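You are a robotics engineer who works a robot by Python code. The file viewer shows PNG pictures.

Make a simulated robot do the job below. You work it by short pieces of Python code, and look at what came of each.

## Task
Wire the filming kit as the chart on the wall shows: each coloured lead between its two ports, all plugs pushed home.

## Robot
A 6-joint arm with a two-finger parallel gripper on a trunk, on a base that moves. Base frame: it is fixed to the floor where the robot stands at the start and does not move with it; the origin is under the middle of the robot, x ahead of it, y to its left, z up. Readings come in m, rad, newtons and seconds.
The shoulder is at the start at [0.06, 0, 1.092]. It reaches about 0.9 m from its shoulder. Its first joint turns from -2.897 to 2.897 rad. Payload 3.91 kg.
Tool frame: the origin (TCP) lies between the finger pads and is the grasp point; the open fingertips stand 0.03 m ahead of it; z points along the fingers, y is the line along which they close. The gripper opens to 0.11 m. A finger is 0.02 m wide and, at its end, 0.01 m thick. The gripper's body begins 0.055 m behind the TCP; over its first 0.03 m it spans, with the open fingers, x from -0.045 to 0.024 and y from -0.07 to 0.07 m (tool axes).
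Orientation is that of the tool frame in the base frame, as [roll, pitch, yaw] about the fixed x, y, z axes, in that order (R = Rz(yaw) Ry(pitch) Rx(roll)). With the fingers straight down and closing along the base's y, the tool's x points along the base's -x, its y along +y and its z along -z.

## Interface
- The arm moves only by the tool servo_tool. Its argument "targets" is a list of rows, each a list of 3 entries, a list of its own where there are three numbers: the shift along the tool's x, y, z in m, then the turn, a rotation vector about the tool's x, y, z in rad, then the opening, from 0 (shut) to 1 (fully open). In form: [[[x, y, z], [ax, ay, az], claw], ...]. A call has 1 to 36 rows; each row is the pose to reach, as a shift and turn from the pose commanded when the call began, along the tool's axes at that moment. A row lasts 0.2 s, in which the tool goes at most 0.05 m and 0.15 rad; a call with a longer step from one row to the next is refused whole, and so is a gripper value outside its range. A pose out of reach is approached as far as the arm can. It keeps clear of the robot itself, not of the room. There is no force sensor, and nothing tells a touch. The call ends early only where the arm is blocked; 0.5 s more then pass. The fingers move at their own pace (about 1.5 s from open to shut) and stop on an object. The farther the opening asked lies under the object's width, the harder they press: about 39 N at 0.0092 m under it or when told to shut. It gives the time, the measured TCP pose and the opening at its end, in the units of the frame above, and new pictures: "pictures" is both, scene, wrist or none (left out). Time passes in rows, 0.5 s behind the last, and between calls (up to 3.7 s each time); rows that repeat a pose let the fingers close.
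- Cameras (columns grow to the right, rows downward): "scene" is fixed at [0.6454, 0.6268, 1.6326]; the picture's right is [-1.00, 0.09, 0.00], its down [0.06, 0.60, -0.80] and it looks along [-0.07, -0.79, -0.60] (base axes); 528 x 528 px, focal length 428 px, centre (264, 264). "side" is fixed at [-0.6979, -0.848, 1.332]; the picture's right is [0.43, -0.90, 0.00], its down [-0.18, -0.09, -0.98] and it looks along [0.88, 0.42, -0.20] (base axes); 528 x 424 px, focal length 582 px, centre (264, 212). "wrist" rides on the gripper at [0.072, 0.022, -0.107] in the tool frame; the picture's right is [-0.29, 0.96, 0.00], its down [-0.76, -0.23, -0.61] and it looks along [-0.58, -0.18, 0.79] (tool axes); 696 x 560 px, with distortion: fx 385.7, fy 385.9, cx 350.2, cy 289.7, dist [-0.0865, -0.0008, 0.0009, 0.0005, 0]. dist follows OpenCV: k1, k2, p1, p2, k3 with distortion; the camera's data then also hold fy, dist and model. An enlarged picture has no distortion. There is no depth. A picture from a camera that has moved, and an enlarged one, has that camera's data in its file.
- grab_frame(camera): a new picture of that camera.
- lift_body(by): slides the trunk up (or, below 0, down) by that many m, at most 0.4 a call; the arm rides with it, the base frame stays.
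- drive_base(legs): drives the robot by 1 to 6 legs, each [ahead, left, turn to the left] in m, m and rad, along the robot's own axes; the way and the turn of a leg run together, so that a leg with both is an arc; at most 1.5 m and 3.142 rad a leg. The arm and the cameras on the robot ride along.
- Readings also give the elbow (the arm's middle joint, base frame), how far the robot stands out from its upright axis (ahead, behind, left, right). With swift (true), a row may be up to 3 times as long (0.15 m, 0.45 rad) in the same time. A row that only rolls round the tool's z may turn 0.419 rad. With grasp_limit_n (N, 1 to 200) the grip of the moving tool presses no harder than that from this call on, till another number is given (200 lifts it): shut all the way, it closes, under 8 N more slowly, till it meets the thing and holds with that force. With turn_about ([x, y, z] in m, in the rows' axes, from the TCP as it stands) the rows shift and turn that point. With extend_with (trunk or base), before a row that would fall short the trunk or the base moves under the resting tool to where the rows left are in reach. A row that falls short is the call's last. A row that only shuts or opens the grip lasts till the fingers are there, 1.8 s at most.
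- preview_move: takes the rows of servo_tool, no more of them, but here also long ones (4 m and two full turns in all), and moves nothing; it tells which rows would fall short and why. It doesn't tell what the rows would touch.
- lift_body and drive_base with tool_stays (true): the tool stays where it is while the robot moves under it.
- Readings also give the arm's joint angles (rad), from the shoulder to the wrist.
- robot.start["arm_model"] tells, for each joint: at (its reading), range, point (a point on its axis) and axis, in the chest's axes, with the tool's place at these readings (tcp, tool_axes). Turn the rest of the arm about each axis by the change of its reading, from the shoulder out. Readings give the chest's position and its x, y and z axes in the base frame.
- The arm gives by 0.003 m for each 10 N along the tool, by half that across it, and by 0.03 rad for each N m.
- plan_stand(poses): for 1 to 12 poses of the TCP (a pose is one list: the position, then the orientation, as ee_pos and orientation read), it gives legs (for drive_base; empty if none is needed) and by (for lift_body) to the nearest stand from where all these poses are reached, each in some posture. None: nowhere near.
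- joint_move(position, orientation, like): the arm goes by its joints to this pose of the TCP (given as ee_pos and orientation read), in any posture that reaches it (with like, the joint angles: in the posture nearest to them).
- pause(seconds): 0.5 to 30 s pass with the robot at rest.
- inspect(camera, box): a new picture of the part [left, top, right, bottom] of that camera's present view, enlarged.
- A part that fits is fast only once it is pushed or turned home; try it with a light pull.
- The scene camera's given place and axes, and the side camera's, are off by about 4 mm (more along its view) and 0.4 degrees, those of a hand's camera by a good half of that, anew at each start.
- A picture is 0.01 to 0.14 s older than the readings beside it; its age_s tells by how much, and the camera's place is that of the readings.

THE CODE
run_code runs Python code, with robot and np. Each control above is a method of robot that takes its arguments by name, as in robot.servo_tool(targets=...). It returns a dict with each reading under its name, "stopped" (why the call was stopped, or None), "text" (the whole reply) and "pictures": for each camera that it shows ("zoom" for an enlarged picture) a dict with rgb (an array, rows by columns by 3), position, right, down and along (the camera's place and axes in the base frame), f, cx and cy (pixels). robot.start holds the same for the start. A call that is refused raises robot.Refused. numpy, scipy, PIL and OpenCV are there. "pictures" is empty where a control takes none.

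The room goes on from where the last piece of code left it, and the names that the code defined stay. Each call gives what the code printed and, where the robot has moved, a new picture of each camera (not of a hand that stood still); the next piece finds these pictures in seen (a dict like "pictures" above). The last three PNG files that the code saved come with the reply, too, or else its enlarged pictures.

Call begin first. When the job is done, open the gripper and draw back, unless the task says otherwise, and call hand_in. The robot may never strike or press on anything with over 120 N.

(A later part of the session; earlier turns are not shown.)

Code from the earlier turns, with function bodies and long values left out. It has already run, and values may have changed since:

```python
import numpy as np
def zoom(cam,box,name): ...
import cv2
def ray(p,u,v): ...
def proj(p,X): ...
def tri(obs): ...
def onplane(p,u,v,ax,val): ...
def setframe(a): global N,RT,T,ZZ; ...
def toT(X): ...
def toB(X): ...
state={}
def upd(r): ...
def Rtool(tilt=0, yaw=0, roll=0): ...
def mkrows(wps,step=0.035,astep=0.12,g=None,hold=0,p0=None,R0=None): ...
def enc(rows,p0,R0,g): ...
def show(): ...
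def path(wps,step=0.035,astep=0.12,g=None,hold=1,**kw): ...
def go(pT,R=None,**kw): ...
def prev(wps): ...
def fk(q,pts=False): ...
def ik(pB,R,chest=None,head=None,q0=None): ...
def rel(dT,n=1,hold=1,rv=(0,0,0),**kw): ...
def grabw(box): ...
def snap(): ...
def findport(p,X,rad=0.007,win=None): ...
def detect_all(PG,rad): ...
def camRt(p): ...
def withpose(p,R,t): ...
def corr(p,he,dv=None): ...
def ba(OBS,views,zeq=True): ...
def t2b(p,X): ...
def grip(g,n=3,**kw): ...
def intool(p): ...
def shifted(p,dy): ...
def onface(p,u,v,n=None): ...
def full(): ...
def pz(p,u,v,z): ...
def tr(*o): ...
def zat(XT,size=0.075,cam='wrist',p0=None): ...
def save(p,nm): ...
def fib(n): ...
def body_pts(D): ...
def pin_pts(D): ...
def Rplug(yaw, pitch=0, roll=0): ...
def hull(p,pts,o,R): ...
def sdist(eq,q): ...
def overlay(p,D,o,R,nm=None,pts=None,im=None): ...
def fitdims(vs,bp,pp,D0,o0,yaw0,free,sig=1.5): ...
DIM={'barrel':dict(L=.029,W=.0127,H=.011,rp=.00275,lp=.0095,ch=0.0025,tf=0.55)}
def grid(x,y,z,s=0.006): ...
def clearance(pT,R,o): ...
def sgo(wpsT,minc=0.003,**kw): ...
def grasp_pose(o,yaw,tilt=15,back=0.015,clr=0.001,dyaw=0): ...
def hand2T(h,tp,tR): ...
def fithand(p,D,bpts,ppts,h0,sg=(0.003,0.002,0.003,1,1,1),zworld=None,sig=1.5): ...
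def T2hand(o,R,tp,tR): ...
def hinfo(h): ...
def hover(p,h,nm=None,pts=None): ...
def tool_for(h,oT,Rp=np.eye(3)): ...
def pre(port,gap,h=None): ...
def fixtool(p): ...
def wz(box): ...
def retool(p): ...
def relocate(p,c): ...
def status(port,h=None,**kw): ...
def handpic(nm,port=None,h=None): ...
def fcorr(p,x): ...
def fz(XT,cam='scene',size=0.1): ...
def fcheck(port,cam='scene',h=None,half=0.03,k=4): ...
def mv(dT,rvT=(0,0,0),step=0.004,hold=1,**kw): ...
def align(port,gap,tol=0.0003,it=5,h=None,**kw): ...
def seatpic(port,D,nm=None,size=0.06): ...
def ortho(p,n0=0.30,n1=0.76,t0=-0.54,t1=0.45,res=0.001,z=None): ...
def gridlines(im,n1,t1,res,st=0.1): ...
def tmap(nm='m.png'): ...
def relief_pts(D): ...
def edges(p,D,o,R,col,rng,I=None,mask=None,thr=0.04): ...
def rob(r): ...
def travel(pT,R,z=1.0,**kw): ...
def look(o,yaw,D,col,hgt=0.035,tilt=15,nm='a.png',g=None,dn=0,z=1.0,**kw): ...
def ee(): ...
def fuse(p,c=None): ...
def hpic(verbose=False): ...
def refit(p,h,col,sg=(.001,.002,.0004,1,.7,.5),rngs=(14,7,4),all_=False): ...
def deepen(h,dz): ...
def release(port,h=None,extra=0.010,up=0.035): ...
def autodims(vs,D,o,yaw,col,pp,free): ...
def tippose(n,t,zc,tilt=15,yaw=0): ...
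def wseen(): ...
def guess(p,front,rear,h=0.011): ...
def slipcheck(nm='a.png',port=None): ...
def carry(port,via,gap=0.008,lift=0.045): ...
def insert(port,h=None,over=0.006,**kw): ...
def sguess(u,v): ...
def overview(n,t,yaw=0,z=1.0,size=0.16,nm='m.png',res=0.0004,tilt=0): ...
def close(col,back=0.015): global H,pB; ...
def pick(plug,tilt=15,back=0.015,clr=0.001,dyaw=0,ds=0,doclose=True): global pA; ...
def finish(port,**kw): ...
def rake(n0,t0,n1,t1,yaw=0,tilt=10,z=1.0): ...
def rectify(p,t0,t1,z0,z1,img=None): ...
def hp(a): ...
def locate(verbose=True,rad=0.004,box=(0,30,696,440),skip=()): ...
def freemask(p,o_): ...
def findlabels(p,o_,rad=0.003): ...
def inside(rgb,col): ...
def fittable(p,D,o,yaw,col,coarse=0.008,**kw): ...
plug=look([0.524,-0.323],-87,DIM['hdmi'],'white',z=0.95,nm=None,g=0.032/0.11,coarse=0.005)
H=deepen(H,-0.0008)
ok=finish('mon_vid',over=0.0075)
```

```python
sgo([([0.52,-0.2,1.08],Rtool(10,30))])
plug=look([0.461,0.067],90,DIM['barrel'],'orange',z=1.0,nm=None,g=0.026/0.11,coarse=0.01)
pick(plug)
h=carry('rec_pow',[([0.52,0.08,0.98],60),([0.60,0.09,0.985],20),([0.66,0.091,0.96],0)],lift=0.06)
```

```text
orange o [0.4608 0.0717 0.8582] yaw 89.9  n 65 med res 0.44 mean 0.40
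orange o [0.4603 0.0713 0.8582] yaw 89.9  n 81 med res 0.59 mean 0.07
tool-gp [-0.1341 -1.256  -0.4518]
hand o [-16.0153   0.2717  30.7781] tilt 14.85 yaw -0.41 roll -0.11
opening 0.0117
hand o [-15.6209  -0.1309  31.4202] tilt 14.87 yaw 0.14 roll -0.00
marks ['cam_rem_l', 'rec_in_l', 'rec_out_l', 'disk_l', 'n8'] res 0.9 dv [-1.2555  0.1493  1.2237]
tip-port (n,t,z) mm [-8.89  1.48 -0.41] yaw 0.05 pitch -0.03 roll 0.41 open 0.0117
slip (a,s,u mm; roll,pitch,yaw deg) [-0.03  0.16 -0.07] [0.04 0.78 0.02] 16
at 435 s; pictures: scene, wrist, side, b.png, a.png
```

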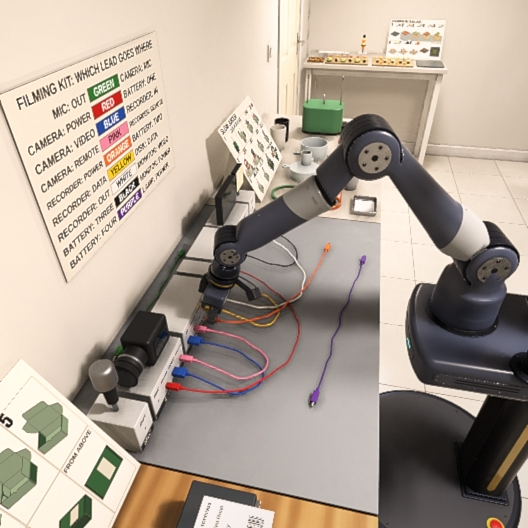

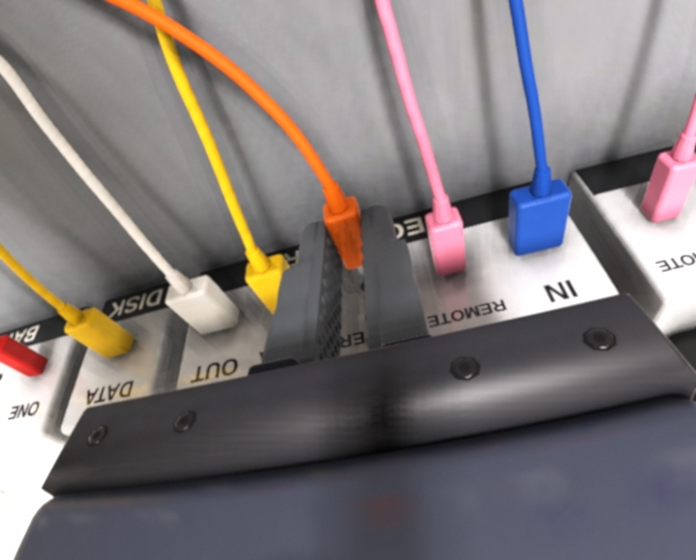

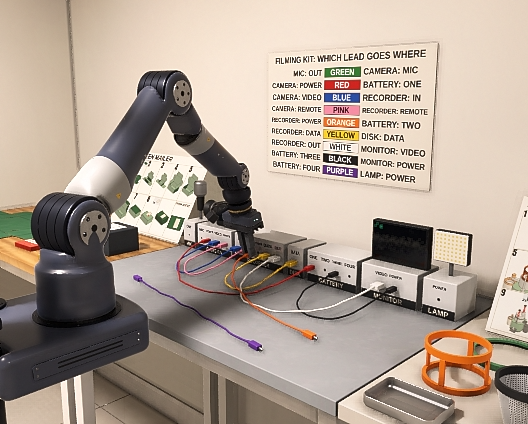

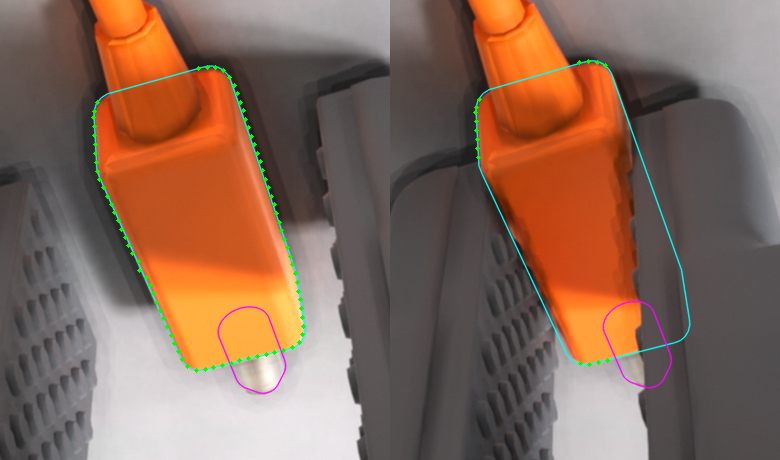

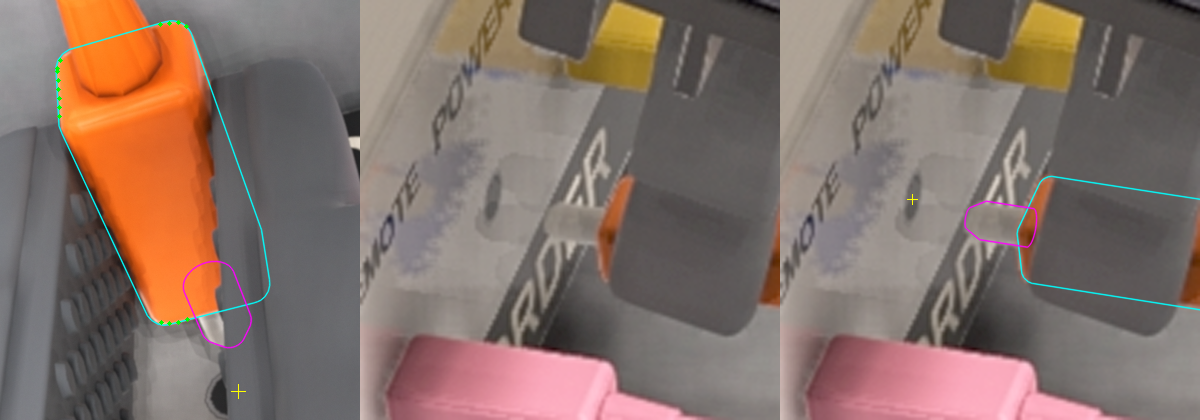

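```python
ok=finish('rec_pow',over=0.0075)
if ok:
    c=sguess(327,249);print(c);overview(c[0],c[1]+0.01,-80,z=0.98)
```

```text
marks ['cam_rem_l', 'rec_in_l', 'rec_out_l', 'disk_l', 'n8'] res 0.9 dv [-1.2563  0.1477  1.2219]
tip-port (n,t,z) mm [-8.89  1.48 -0.41] yaw 0.05 pitch -0.03 roll 0.41 open 0.0117
tip-port (n,t,z) mm [-3.4  -1.15 -0.56] yaw 0.10 pitch -0.08 roll 0.45 open 0.0117
tip-port (n,t,z) mm [-2.49  0.59 -0.45] yaw 0.00 pitch -0.11 roll -0.13 open 0.0117
tip-port (n,t,z) mm [-3.56 -0.32  0.46] yaw 0.12 pitch 0.02 roll -0.06 open 0.0117
marks ['cam_rem_l', 'rec_in_l', 'rec_out_l', 'disk_l', 'n8'] res 1.0 dv [-0.759  -0.4102  0.2939]
tip-port (n,t,z) mm [-3.54  0.1  -0.62] yaw 0.09 pitch -0.04 roll -0.09 open 0.0117
tip-port (n,t,z) mm [-0.82 -0.47 -0.57] yaw 0.05 pitch -0.05 roll -0.13 open 0.0117
tip-port (n,t,z) mm [ 0.32 -0.16  0.36] yaw 0.15 pitch -0.13 roll -0.05 open 0.0117
tip-port (n,t,z) mm [ 1.97 -0.13  0.37] yaw 0.11 pitch -0.24 roll -0.10 open 0.0117
tip-port (n,t,z) mm [ 3.46 -0.1   0.38] yaw 0.06 pitch -0.49 roll -0.13 open 0.0117
tip-port (n,t,z) mm [ 4.83 -0.13  0.38] yaw 0.15 pitch -0.75 roll -0.10 open 0.0117
tip-port (n,t,z) mm [ 8.45 -0.07  0.3 ] yaw 0.01 pitch -0.68 roll -0.16 open 0.0117
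tip-port (n,t,z) mm [ 9.23 -0.06  0.27] yaw -0.00 pitch -0.83 roll -0.17 open 0.0117
tip-port (n,t,z) mm [ 9.22 -0.08  0.26] yaw 0.03 pitch -0.92 roll -0.19 open 0.0117
HOME, lag 5.2
slip [-0.05  0.12 -0.  ] [0.   0.36 0.01]
tip-port (n,t,z) mm [ 9.21 -0.08  0.32] yaw 0.05 pitch -0.46 roll -0.10 open 0.0117
marks ['cam_rem_l', 'rec_in_l', 'rec_rem_l', 'rec_out_l', 'disk_l', 'n8'] res 1.1 dv [-0.4664 -0.3448  0.0941]
[ 0.4634 -0.3148  0.8607]
at 449 s; pictures: scene, wrist, side, a.png, m.png
```

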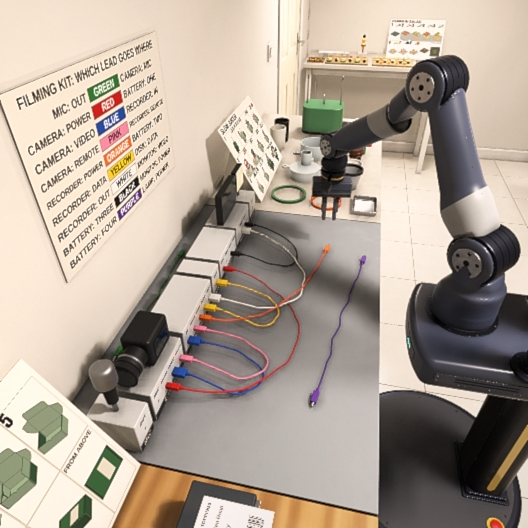

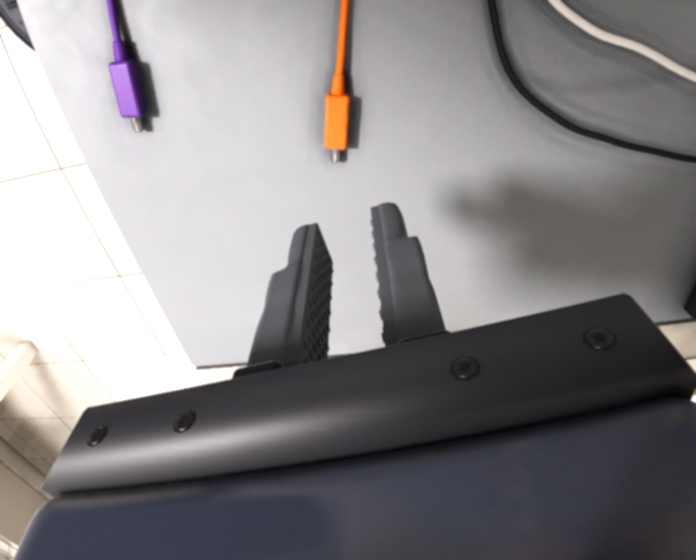

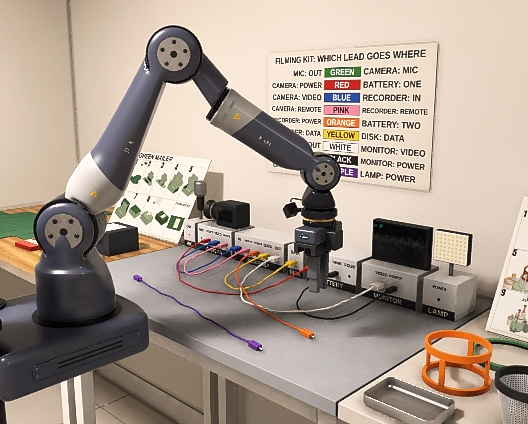

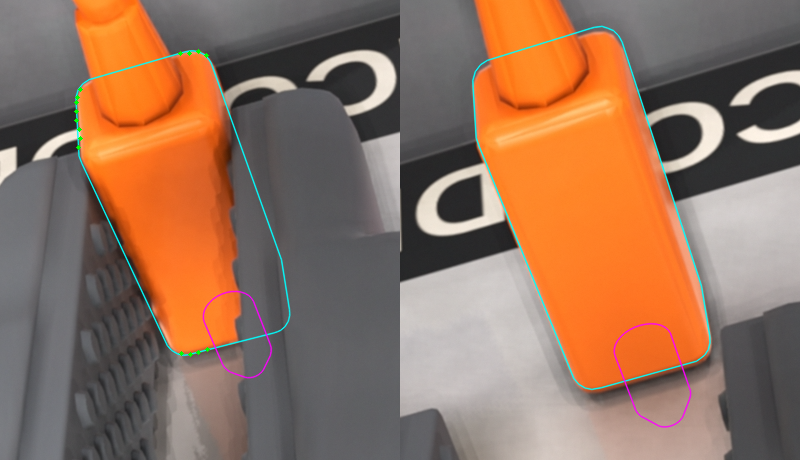

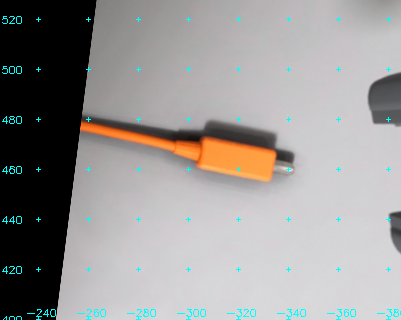

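```python
plug=look([0.461,-0.334],-101,DIM['barrel'],'orange',z=0.95,nm=None,g=0.028/0.11,coarse=0.006)
pick(plug)
h=carry('b2',[([0.52,-0.26,0.98],-65),([0.60,-0.18,0.985],-20),([0.66,-0.148,0.96],0)],lift=0.06)
```

```text
orange o [ 0.4603 -0.3319  0.8582] yaw -101.2  n 67 med res 0.60 mean 0.57
orange o [ 0.4615 -0.333   0.8582] yaw -100.8  n 81 med res 0.68 mean 0.15
tool-gp [ 0.5953 -0.1601 -0.0873]
hand o [-15.8452   0.5622  31.1178] tilt 14.85 yaw 0.27 roll 0.37
opening 0.0115
hand o [-16.9778  -0.0826  31.1862] tilt 14.92 yaw 0.06 roll -0.05
marks ['b4', 'disk_l', 'mon_vid_l'] res 0.4 dv [-0.0867 -0.2063 -0.1941]
tip-port (n,t,z) mm [-9.79 -0.95 -0.53] yaw -0.15 pitch -0.02 roll 0.22 open 0.0115
slip (a,s,u mm; roll,pitch,yaw deg) [-0.1   0.12 -0.08] [ 0.07  1.08 -0.09] 13
at 461 s; pictures: scene, wrist, side, b.png, a.png
```

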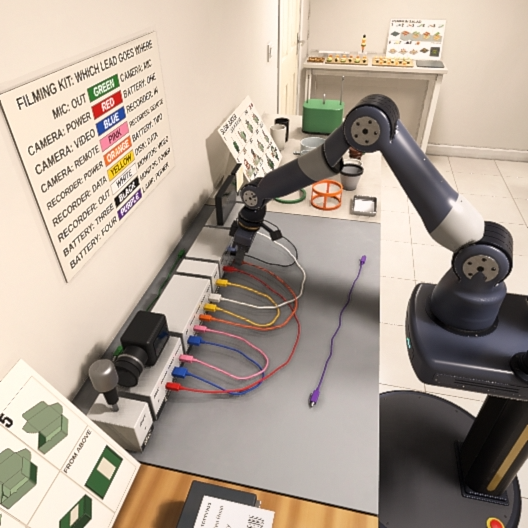

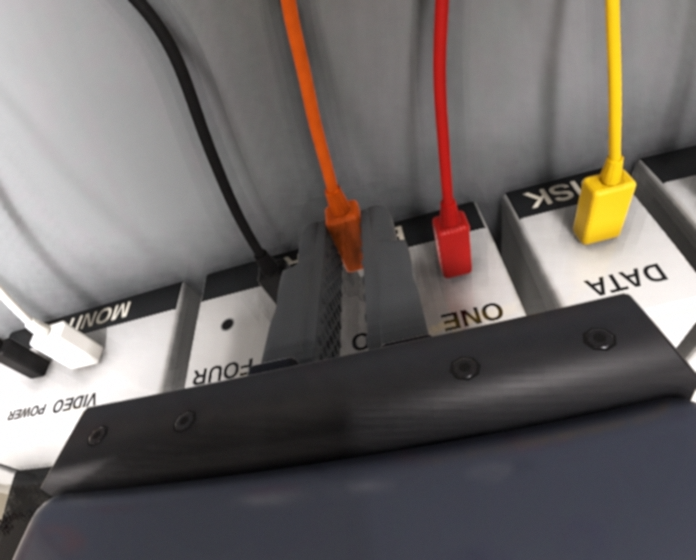

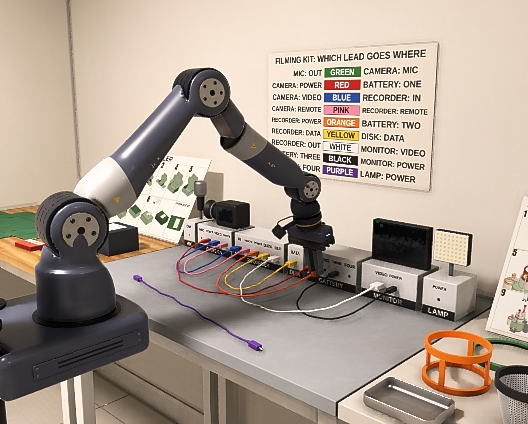

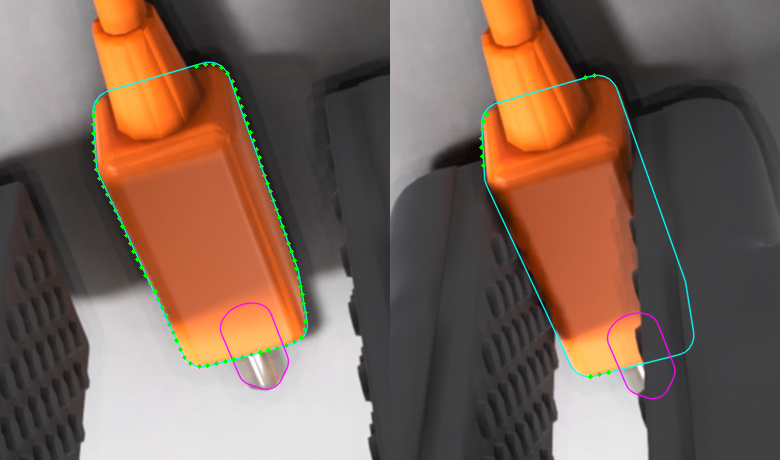

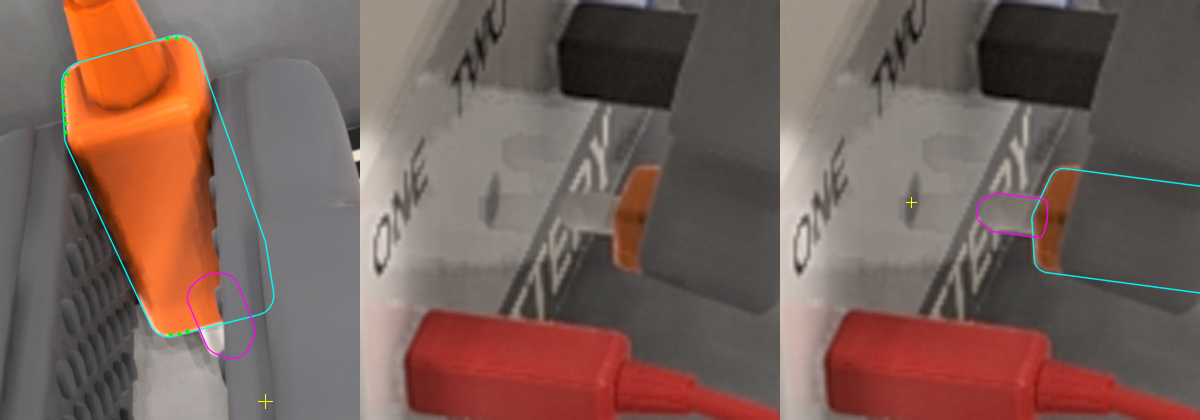

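```python
ok=finish('b2',over=0.0075)
if ok:
    gp,gR=grasp_pose([0.349,-0.295,0],-99);print(ik(toB(gp),gR),ik(toB(gp+[0,0,0.1]),gR))
    plug=look([0.349,-0.295],-98,DIM['barrel'],'purple',z=1.0,nm='c.png',g=0.028/0.11,coarse=0.012);show()
```

```text
marks ['b4', 'disk_l', 'mon_vid_l'] res 0.3 dv [-0.0879 -0.2081 -0.1871]
tip-port (n,t,z) mm [-9.79 -0.95 -0.52] yaw -0.15 pitch -0.02 roll 0.22 open 0.0115
tip-port (n,t,z) mm [-2.66  0.27  0.24] yaw -0.11 pitch -0.16 roll 0.27 open 0.0115
tip-port (n,t,z) mm [-0.28 -0.3   0.54] yaw -0.17 pitch 0.01 roll 0.20 open 0.0115
tip-port (n,t,z) mm [1.25 0.23 0.32] yaw -0.19 pitch -0.16 roll 0.22 open 0.0115
tip-port (n,t,z) mm [3.   0.18 0.34] yaw -0.09 pitch -0.36 roll 0.30 open 0.0115
tip-port (n,t,z) mm [3.96 0.21 0.31] yaw -0.11 pitch -0.63 roll 0.32 open 0.0115
tip-port (n,t,z) mm [7.5  0.08 0.32] yaw -0.09 pitch -0.60 roll 0.27 open 0.0115
tip-port (n,t,z) mm [8.69 0.08 0.29] yaw -0.08 pitch -0.64 roll 0.28 open 0.0115
tip-port (n,t,z) mm [9.23 0.07 0.28] yaw -0.03 pitch -0.73 roll 0.31 open 0.0115
tip-port (n,t,z) mm [9.23 0.1  0.21] yaw 0.01 pitch -1.08 roll 0.33 open 0.0115
HOME, lag 5.8
slip [-0.02  0.   -0.03] [-0.    0.69 -0.03]
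tip-port (n,t,z) mm [9.24 0.08 0.29] yaw -0.11 pitch -0.40 roll 0.23 open 0.0115
marks ['b4', 'disk_l', 'b1_l', 'mon_vid_l'] res 0.7 dv [-0.6547 -0.0316 -0.8344]
(array([ 0.6818,  0.643 ,  0.    ,  2.0702, -0.6668,  0.3699,  1.6704]), np.float64(1.8215043538708238e-11)) (array([ 0.6823,  0.3418,  0.    ,  2.0284, -0.3673,  0.6718,  1.3294]), np.float64(8.941814383322256e-12))
purple o [ 0.3485 -0.2964  0.8582] yaw -99.0  n 66 med res 0.20 mean -0.09
t=475.0 T [ 0.3504 -0.2733  0.9194] zax [-0.0331 -0.2539 -0.9667] xax [ 0.134   0.9573 -0.2561] open 0.028 q [0.691, 0.527, 0.0, 2.073, -0.518, 0.454, 1.484]
at 475 s; pictures: scene, wrist, side, a.png, c.png
```

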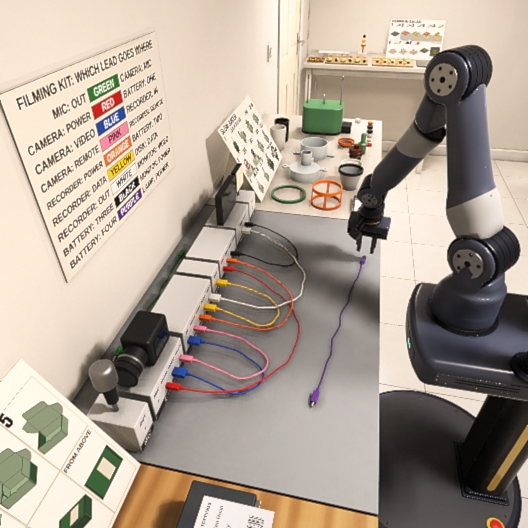

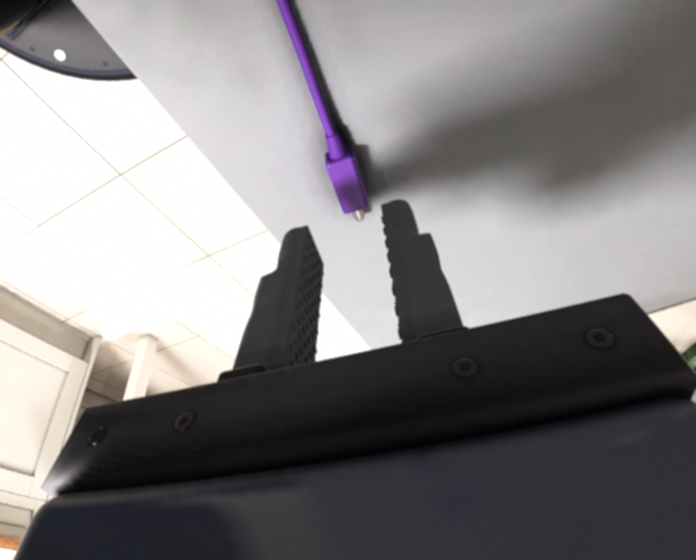

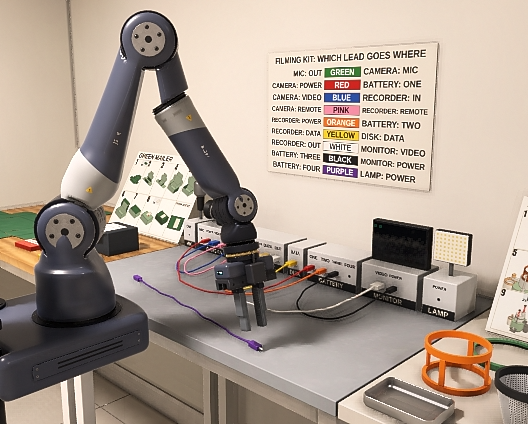

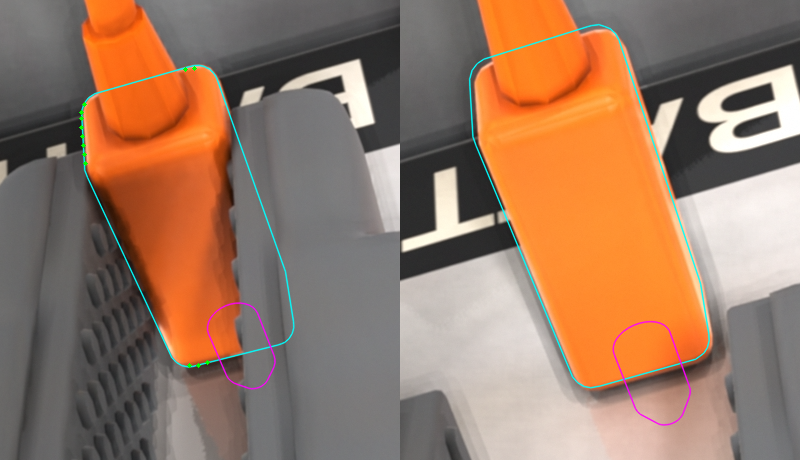

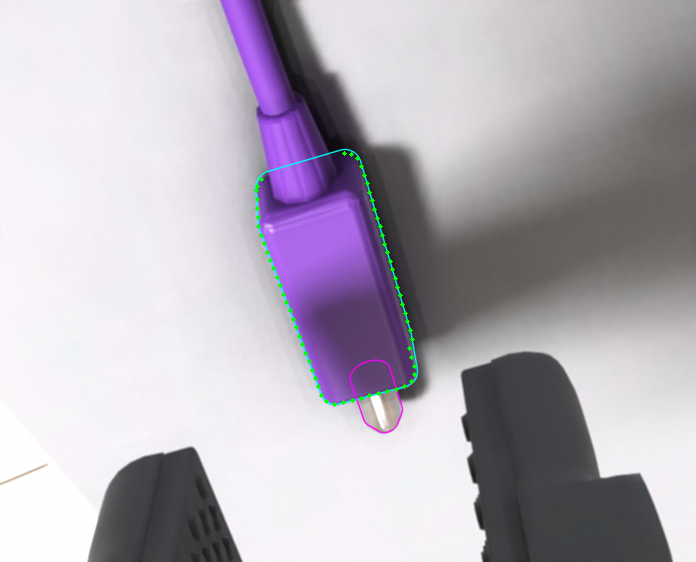

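```python
pick(plug)
c=toT(state['p'])
sgo([(c+[0.005,0,0.05],state['R']),([0.48,-0.33,0.96],Rtool(15,-55))],step=0.02,astep=0.1)
r=upd(robot.drive_base(legs=[[0.0,-0.10,0]]));print(toT(r['chest position']),r['robot x, y, heading']);show()
h=carry('lamp',[([0.58,-0.455,0.96],-20),([0.65,-0.46,0.95],0)],lift=0.002)
```

```text
purple o [ 0.3474 -0.2966  0.8582] yaw -99.2  n 81 med res 0.36 mean -0.27
tool-gp [-0.2361  1.4331 -1.0605]
hand o [-16.7169  -0.5005  30.5654] tilt 15.37 yaw -0.10 roll -0.11
opening 0.0117
hand o [-16.5513  -0.0084  30.0981] tilt 15.56 yaw 0.02 roll -0.16
[ 0.0621 -0.1293  1.092 ] [0.0213, -0.1433, -0.312]
t=482.4 T [ 0.4821 -0.4287  0.9595] zax [ 0.1466 -0.2112 -0.9664] xax [-0.5529  0.7926 -0.2571] open 0.0119 q [0.67, 0.623, 0.0, 1.677, -0.133, 0.595, 0.4]
marks ['mon_pow_l', 'n14'] res 0.4 dv [ 0.0529 -0.3316  0.1392]
tip-port (n,t,z) mm [-8.94 -0.7   1.4 ] yaw 0.11 pitch 0.12 roll 0.09 open 0.0119
slip (a,s,u mm; roll,pitch,yaw deg) [-0.27  0.22 -0.08] [ 0.06  0.92 -0.32] 13
at 487 s; pictures: scene, wrist, side, b.png, a.png
```

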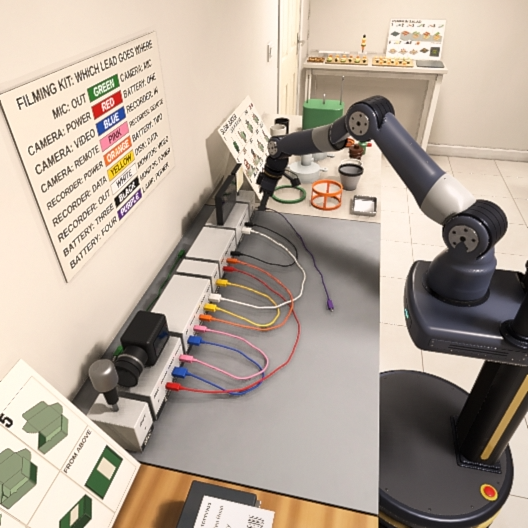

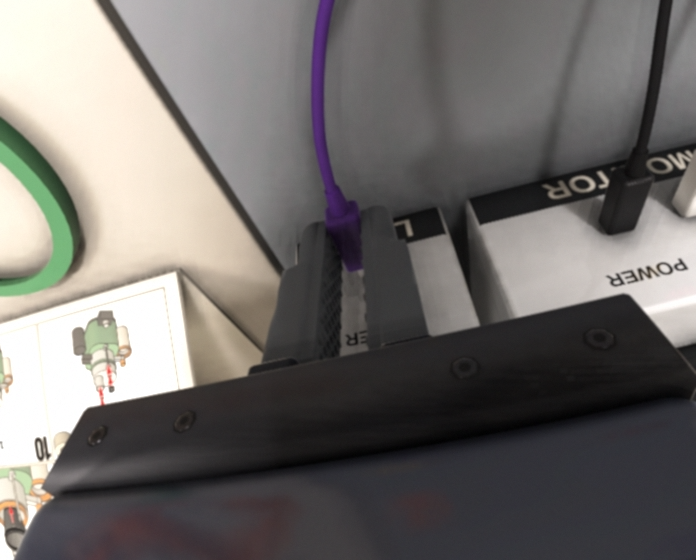

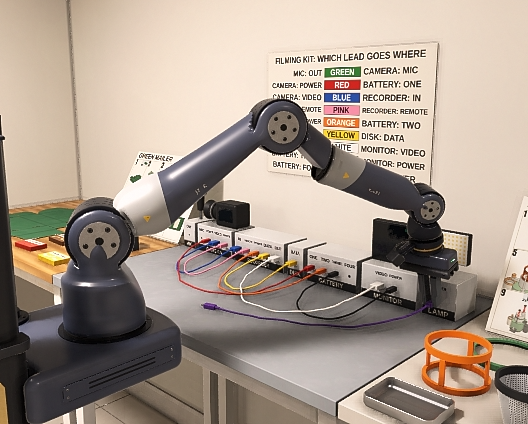

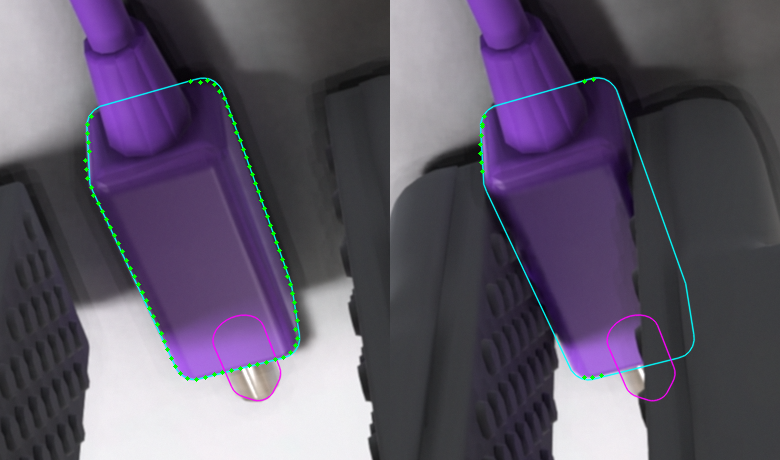

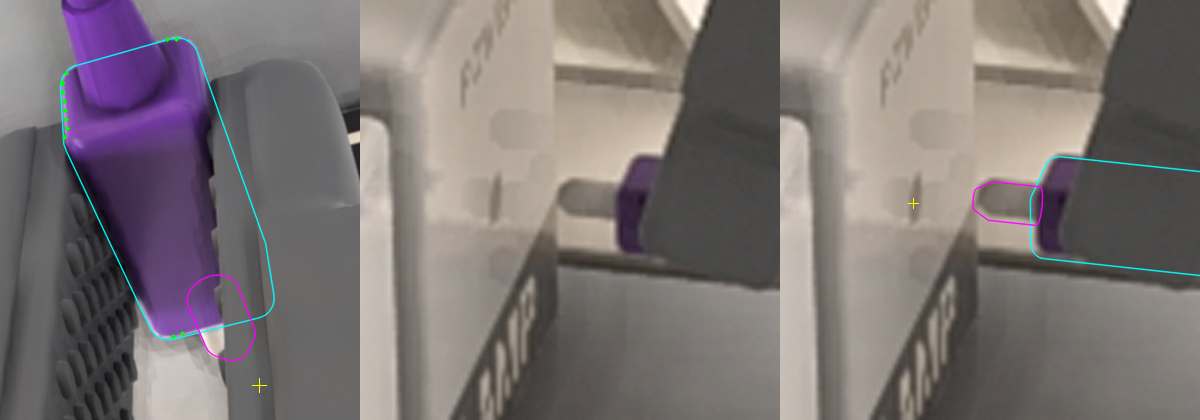

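```python
ok=finish('lamp',over=0.0075)
if ok:
    sgo([([0.66,-0.44,1.0],Rtool(15))])
    c=sguess(330,304);print(c);overview(c[0],c[1],70,z=0.98);show()
```

```text
marks ['mon_pow_l'] res 0.1 dv [ 0.2071 -0.2257  0.073 ]
tip-port (n,t,z) mm [-8.78 -0.59  1.34] yaw 0.11 pitch 0.13 roll 0.09 open 0.0119
tip-port (n,t,z) mm [-2.58  0.2   0.61] yaw 0.14 pitch 0.17 roll 0.16 open 0.0119
tip-port (n,t,z) mm [-2.23 -0.22 -0.57] yaw 0.17 pitch 0.21 roll 0.11 open 0.0119
tip-port (n,t,z) mm [-3.02  0.48 -0.05] yaw 0.15 pitch 0.10 roll 0.13 open 0.0119
marks ['mon_pow_l', 'n14'] res 0.4 dv [-0.3387  0.0353 -0.6815]
tip-port (n,t,z) mm [-3.05 -0.06 -0.07] yaw 0.16 pitch 0.11 roll 0.12 open 0.0119
tip-port (n,t,z) mm [-1.95  0.4   0.1 ] yaw 0.26 pitch 0.22 roll 0.08 open 0.0119
tip-port (n,t,z) mm [-0.23  0.02 -0.14] yaw 0.22 pitch 0.19 roll 0.13 open 0.0119
tip-port (n,t,z) mm [1.05 0.43 0.48] yaw 0.17 pitch 0.05 roll 0.14 open 0.0119
tip-port (n,t,z) mm [3.24 0.36 0.58] yaw 0.34 pitch -0.02 roll 0.20 open 0.0119
tip-port (n,t,z) mm [4.66 0.51 0.2 ] yaw 0.30 pitch -0.22 roll 0.36 open 0.0119
tip-port (n,t,z) mm [7.2  0.48 0.41] yaw 0.25 pitch -0.46 roll 0.19 open 0.0119
tip-port (n,t,z) mm [8.66 0.16 0.81] yaw 0.26 pitch -0.35 roll 0.19 open 0.0119
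tip-port (n,t,z) mm [8.93 0.16 0.8 ] yaw 0.23 pitch -0.40 roll 0.21 open 0.0119
HOME, lag 6.5
slip [-0.19  0.15 -0.07] [ 0.04  0.78 -0.25]
tip-port (n,t,z) mm [9.08 0.24 0.69] yaw 0.25 pitch 0.16 roll 0.12 open 0.0119
marks ['mon_vid_l', 'mon_pow_l'] res 0.3 dv [-0.575  -0.3674  0.3379]
[ 0.4297 -0.0625  0.8607]
t=503.3 T [ 0.4424 -0.03    0.9784] zax [-0.0049 -0.0011 -1.    ] xax [-0.3397 -0.9405  0.0027] open 0.02 q [-0.29, 0.403, 0.0, 1.936, 0.002, 0.806, -0.929]
at 503 s; pictures: scene, wrist, side, a.png, m.png
```

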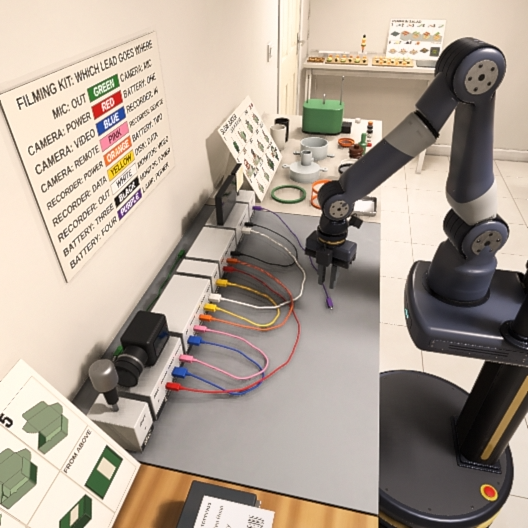

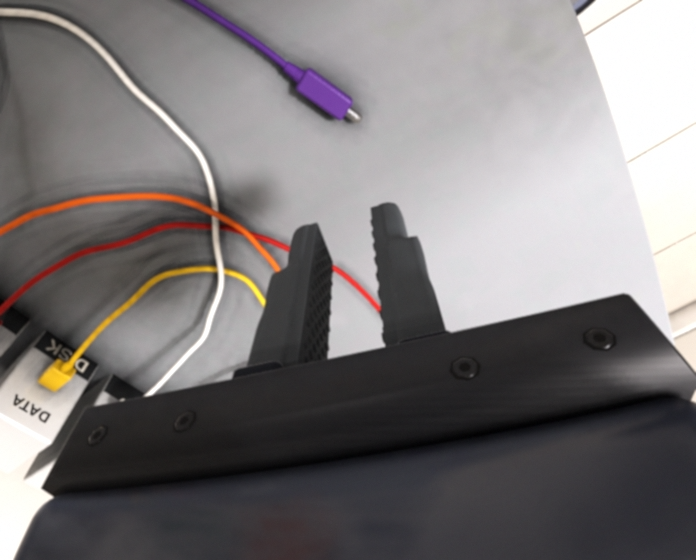

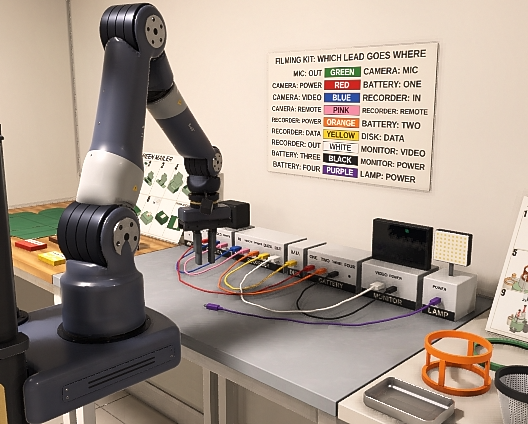

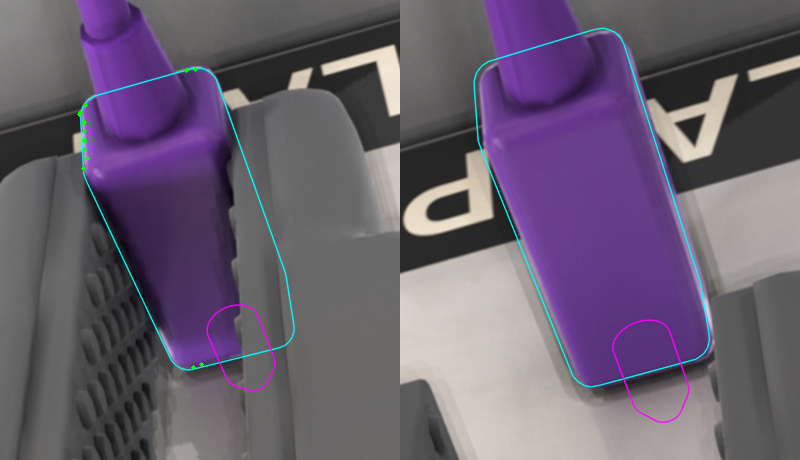

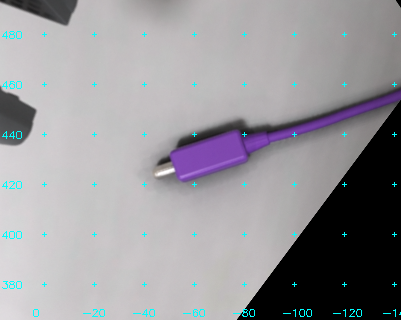

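```python
gp,gR=grasp_pose([0.4275,-0.052,0],106);print(ik(toB(gp),gR))
for p_,y_ in [([0.48,-0.11,0.98],70),([0.58,-0.19,0.99],25),([0.66,-0.223,0.96],0)]: print(ik(toB(p_),Rtool(15,y_)))
plug=look([0.4275,-0.052],106,DIM['barrel'],'purple',z=0.95,nm=None,g=0.028/0.11,coarse=0.006)
pick(plug)
h=carry('b4',[([0.48,-0.11,0.98],70),([0.58,-0.19,0.99],25),([0.66,-0.223,0.96],0)],lift=0.06)
```

```text
(array([-0.0037,  0.6707,  0.    ,  2.0059,  0.4694,  0.587 , -2.2487]), np.float64(3.896791209999098e-08))
(array([ 0.1002,  0.4289,  0.    ,  1.9229,  0.3748,  0.7575, -1.5853]), np.float64(4.71233829712828e-13))
(array([ 0.2097,  0.5661,  0.    ,  1.6564,  0.238 ,  0.721 , -0.8032]), np.float64(3.018978945865835e-11))
(array([ 0.2   ,  0.7784,  0.    ,  1.3926,  0.0778,  0.7145, -0.2458]), np.float64(4.112077369373376e-09))
purple o [ 0.4272 -0.0509  0.8582] yaw 107.7  n 67 med res 0.67 mean -0.63
purple o [ 0.4256 -0.0533  0.8582] yaw 107.4  n 82 med res 0.85 mean -0.70
tool-gp [-0.8625 -0.1838 -0.358 ]
hand o [-13.1628   1.1558  30.2557] tilt 15.20 yaw -0.52 roll 0.17
opening 0.0118
hand o [-13.465    0.0147  30.3904] tilt 15.42 yaw -0.03 roll -0.13
marks ['b1_l', 'b2_l', 'mon_vid_l', 'mon_pow_l'] res 0.4 dv [ 0.0882 -1.2894 -1.255 ]
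tip-port (n,t,z) mm [-9.15 -0.79  1.18] yaw -0.15 pitch 0.28 roll -0.22 open 0.0118
slip (a,s,u mm; roll,pitch,yaw deg) [-0.07  0.03 -0.17] [0.09 1.31 0.01] 17
at 515 s; pictures: scene, wrist, side, b.png, a.png
```

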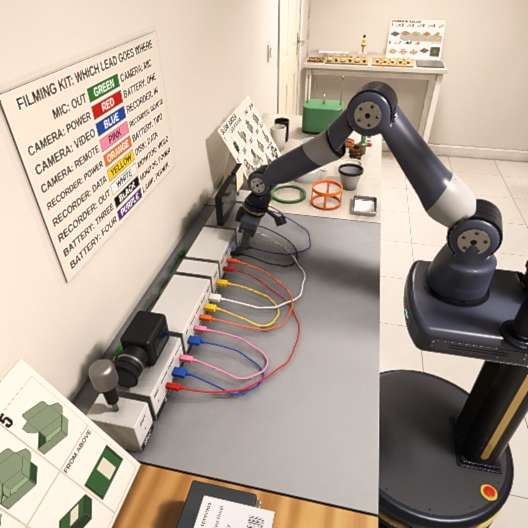

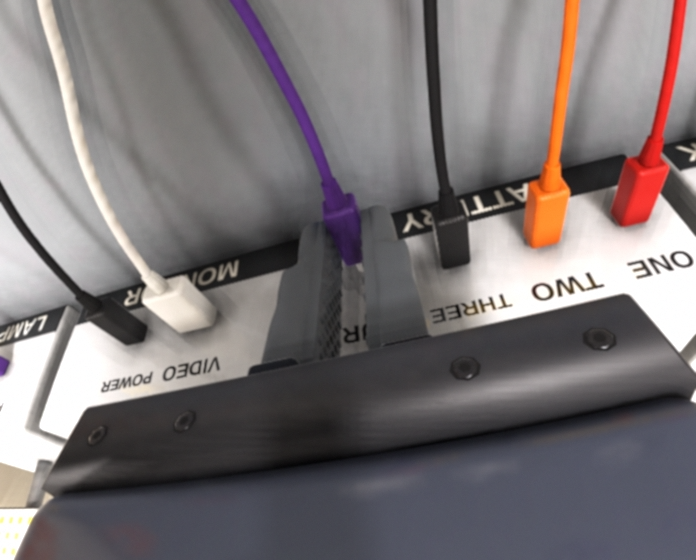

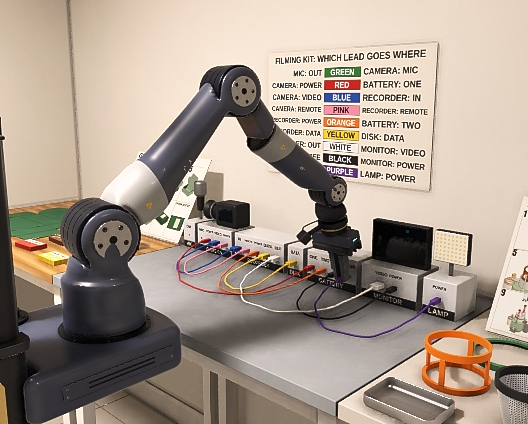

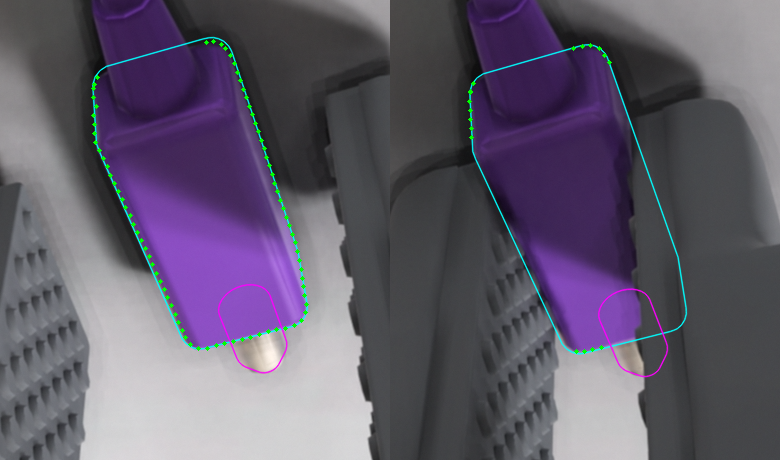

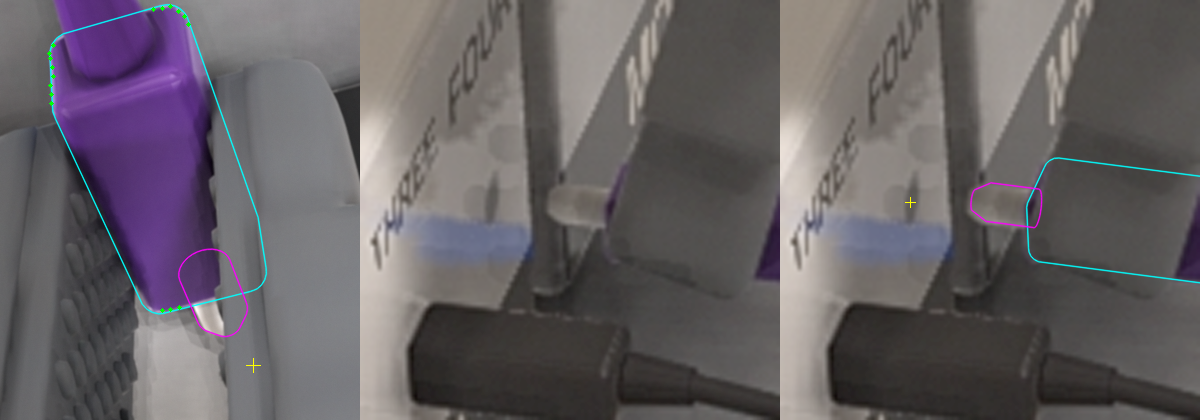

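```python
H=deepen(H,0.0004)
ok=finish('b4',over=0.0075)
if ok:
    travel([0.62,-0.12,1.05],Rtool(0,-25),z=1.05,g=0.02/0.11);locate(False);show()
    def toolpic(cam,size=0.42):
        p=fz(toT(state['p']-state['R'][:,2]*0.11),cam,size);p['tp']=state['p'].copy();p['tR']=state['R'].copy();im=p['rgb'].copy()
        for lo,hi,col in [((-.045,-.054,-.125),(.024,.054,-.060),(0,255,255)),((-.01,-.02,-.055),(.01,.02,.03),(255,0,255))]:
            c=np.array([[x,y,z] for x in (lo[0],hi[0]) for y in (lo[1],hi[1]) for z in (lo[2],hi[2])]);uv=proj(p,t2b(p,c))
            for i in range(8):
                for b in (1,2,4):
                    if not i&b: cv2.line(im,tuple(np.round(uv[i]).astype(int)),tuple(np.round(uv[i|b]).astype(int)),col,1,cv2.LINE_AA)
        p['im']=im;return p
    g1=toolpic('side');g2=toolpic('scene',0.36);save(g1['im'],'b.png');save(g2['im'],'c.png')
```

```text
marks ['b1_l', 'b2_l', 'mon_vid_l', 'mon_pow_l'] res 0.4 dv [ 0.0884 -1.2892 -1.2554]
tip-port (n,t,z) mm [-8.71 -0.79  0.78] yaw -0.15 pitch 0.28 roll -0.22 open 0.0118
tip-port (n,t,z) mm [-2.92  0.74  1.26] yaw -0.18 pitch 0.36 roll -0.20 open 0.0118
tip-port (n,t,z) mm [-3.66 -0.39  0.32] yaw -0.22 pitch 0.36 roll -0.25 open 0.0118
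tip-port (n,t,z) mm [-1.82  1.01  0.32] yaw -0.13 pitch 0.39 roll -0.16 open 0.0118
tip-port (n,t,z) mm [-0.13  0.12  0.23] yaw -0.16 pitch 0.38 roll -0.14 open 0.0118
tip-port (n,t,z) mm [1.7  0.1  0.29] yaw -0.20 pitch 0.38 roll -0.19 open 0.0118
tip-port (n,t,z) mm [3.28 0.15 0.33] yaw -0.20 pitch 0.14 roll -0.18 open 0.0118
tip-port (n,t,z) mm [4.44 0.2  0.32] yaw -0.23 pitch -0.23 roll -0.18 open 0.0118
tip-port (n,t,z) mm [7.65 0.16 0.35] yaw -0.22 pitch -0.20 roll -0.23 open 0.0118
tip-port (n,t,z) mm [9.25 0.12 0.38] yaw -0.16 pitch -0.12 roll -0.16 open 0.0118
tip-port (n,t,z) mm [9.23 0.18 0.32] yaw -0.24 pitch -0.33 roll -0.17 open 0.0118
HOME, lag 5.2
slip [-0.22 -0.19 -0.05] [0.05 0.94 0.05]
tip-port (n,t,z) mm [9.26 0.17 0.38] yaw -0.14 pitch 0.16 roll -0.15 open 0.0118
marks ['b1_l', 'b2_l', 'b3_l', 'mon_vid_l'] res 1.0 dv [-0.5294 -1.5815 -0.6305]
t=527.3 T [ 0.6192 -0.1221  1.0484] zax [ 0.0011 -0.0033 -1.    ] xax [-0.9086  0.4176 -0.0023] open 0.0201 q [-0.005, 0.637, 0.0, 1.297, -0.003, 1.204, 0.447]
at 527 s; pictures: scene, wrist, side, a.png, b.png, c.png
```

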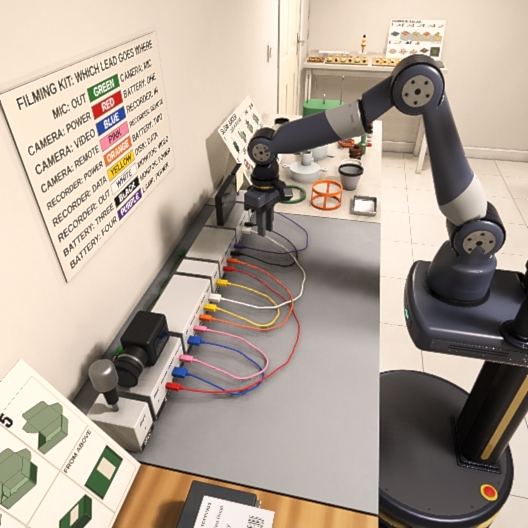

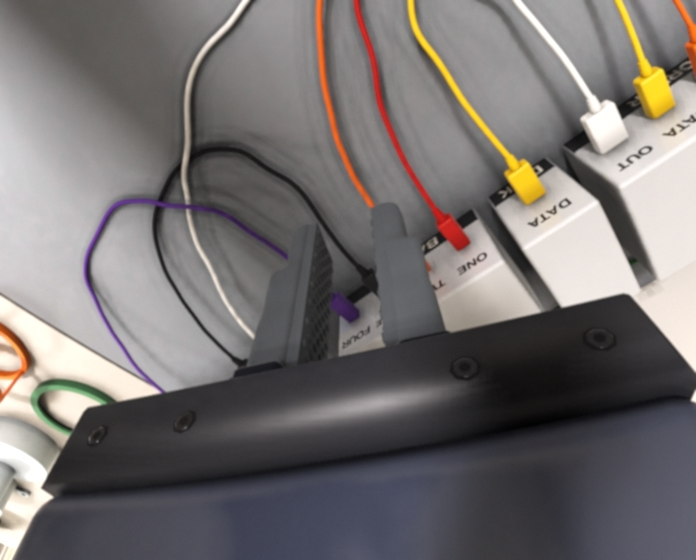

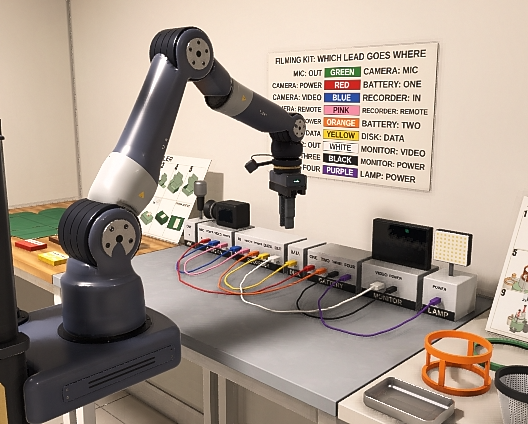

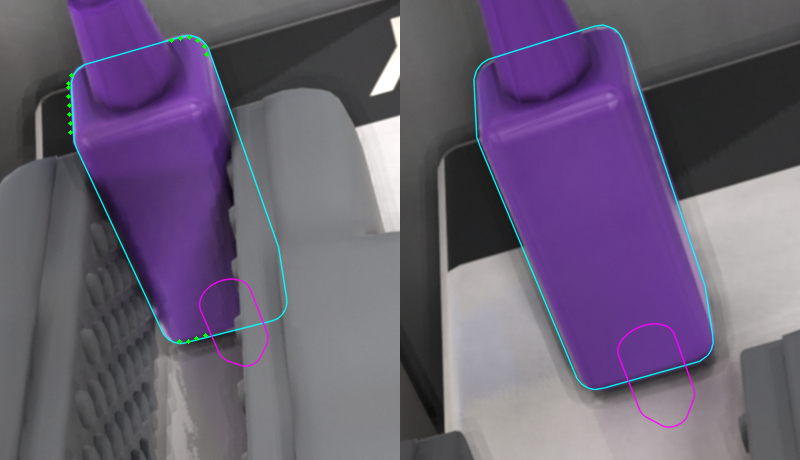

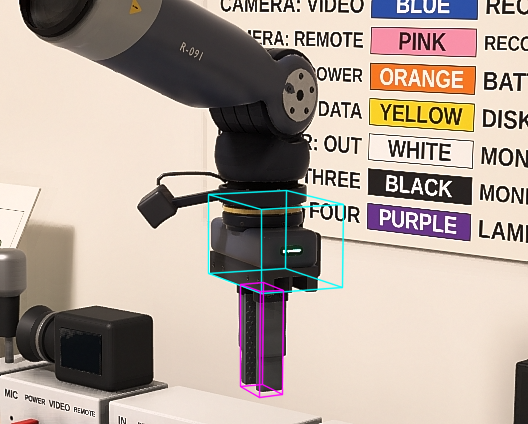

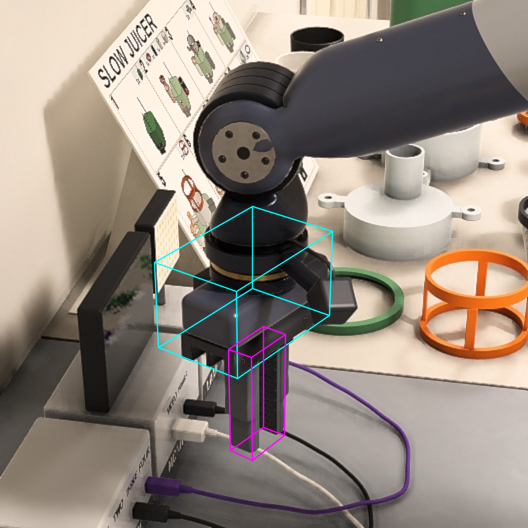

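```python
def profile(axis):
    p=fz(toT(state['p']-state['R'][:,2]*0.115),'side',0.42);res=0.0005
    hs=np.arange(-0.12,0.12,res);zs=np.arange(-0.27,0.04,res);HH,Z_=np.meshgrid(hs,zs);X=np.zeros(HH.shape+(3,));X[...,axis]=HH;X[...,2]=Z_
    uv=proj(p,state['p']+X.reshape(-1,3)@state['R'].T).reshape(HH.shape+(2,)).astype(np.float32)
    im=cv2.remap(p['rgb'],uv[...,0],uv[...,1],cv2.INTER_CUBIC);im=(255*(im/255.)**0.6).astype(np.uint8)
    for h_ in range(-100,101,20):
        x=int(round((h_/1e3+0.12)/res));cv2.putText(im,str(h_),(x-12,12),0,0.35,(255,0,0),1)
        for z_ in range(-260,40,20):
            y=int(round((z_/1e3+0.27)/res));cv2.drawMarker(im,(x,y),(0,200,0),cv2.MARKER_CROSS,5,1);cv2.putText(im,str(z_),(0,y+4),0,0.35,(255,0,0),1)
    return im
sgo([([0.62,-0.12,1.22],Rtool(0,41.6))],hold=2);locate(False);i1=profile(1)
sgo([([0.62,-0.12,1.22],Rtool(0,-48.4))],hold=2);locate(False);i2=profile(0)
save(np.hstack([i1,i2]),'a.png')
```

```text
at 533 s; pictures: scene, wrist, side, a.png
```

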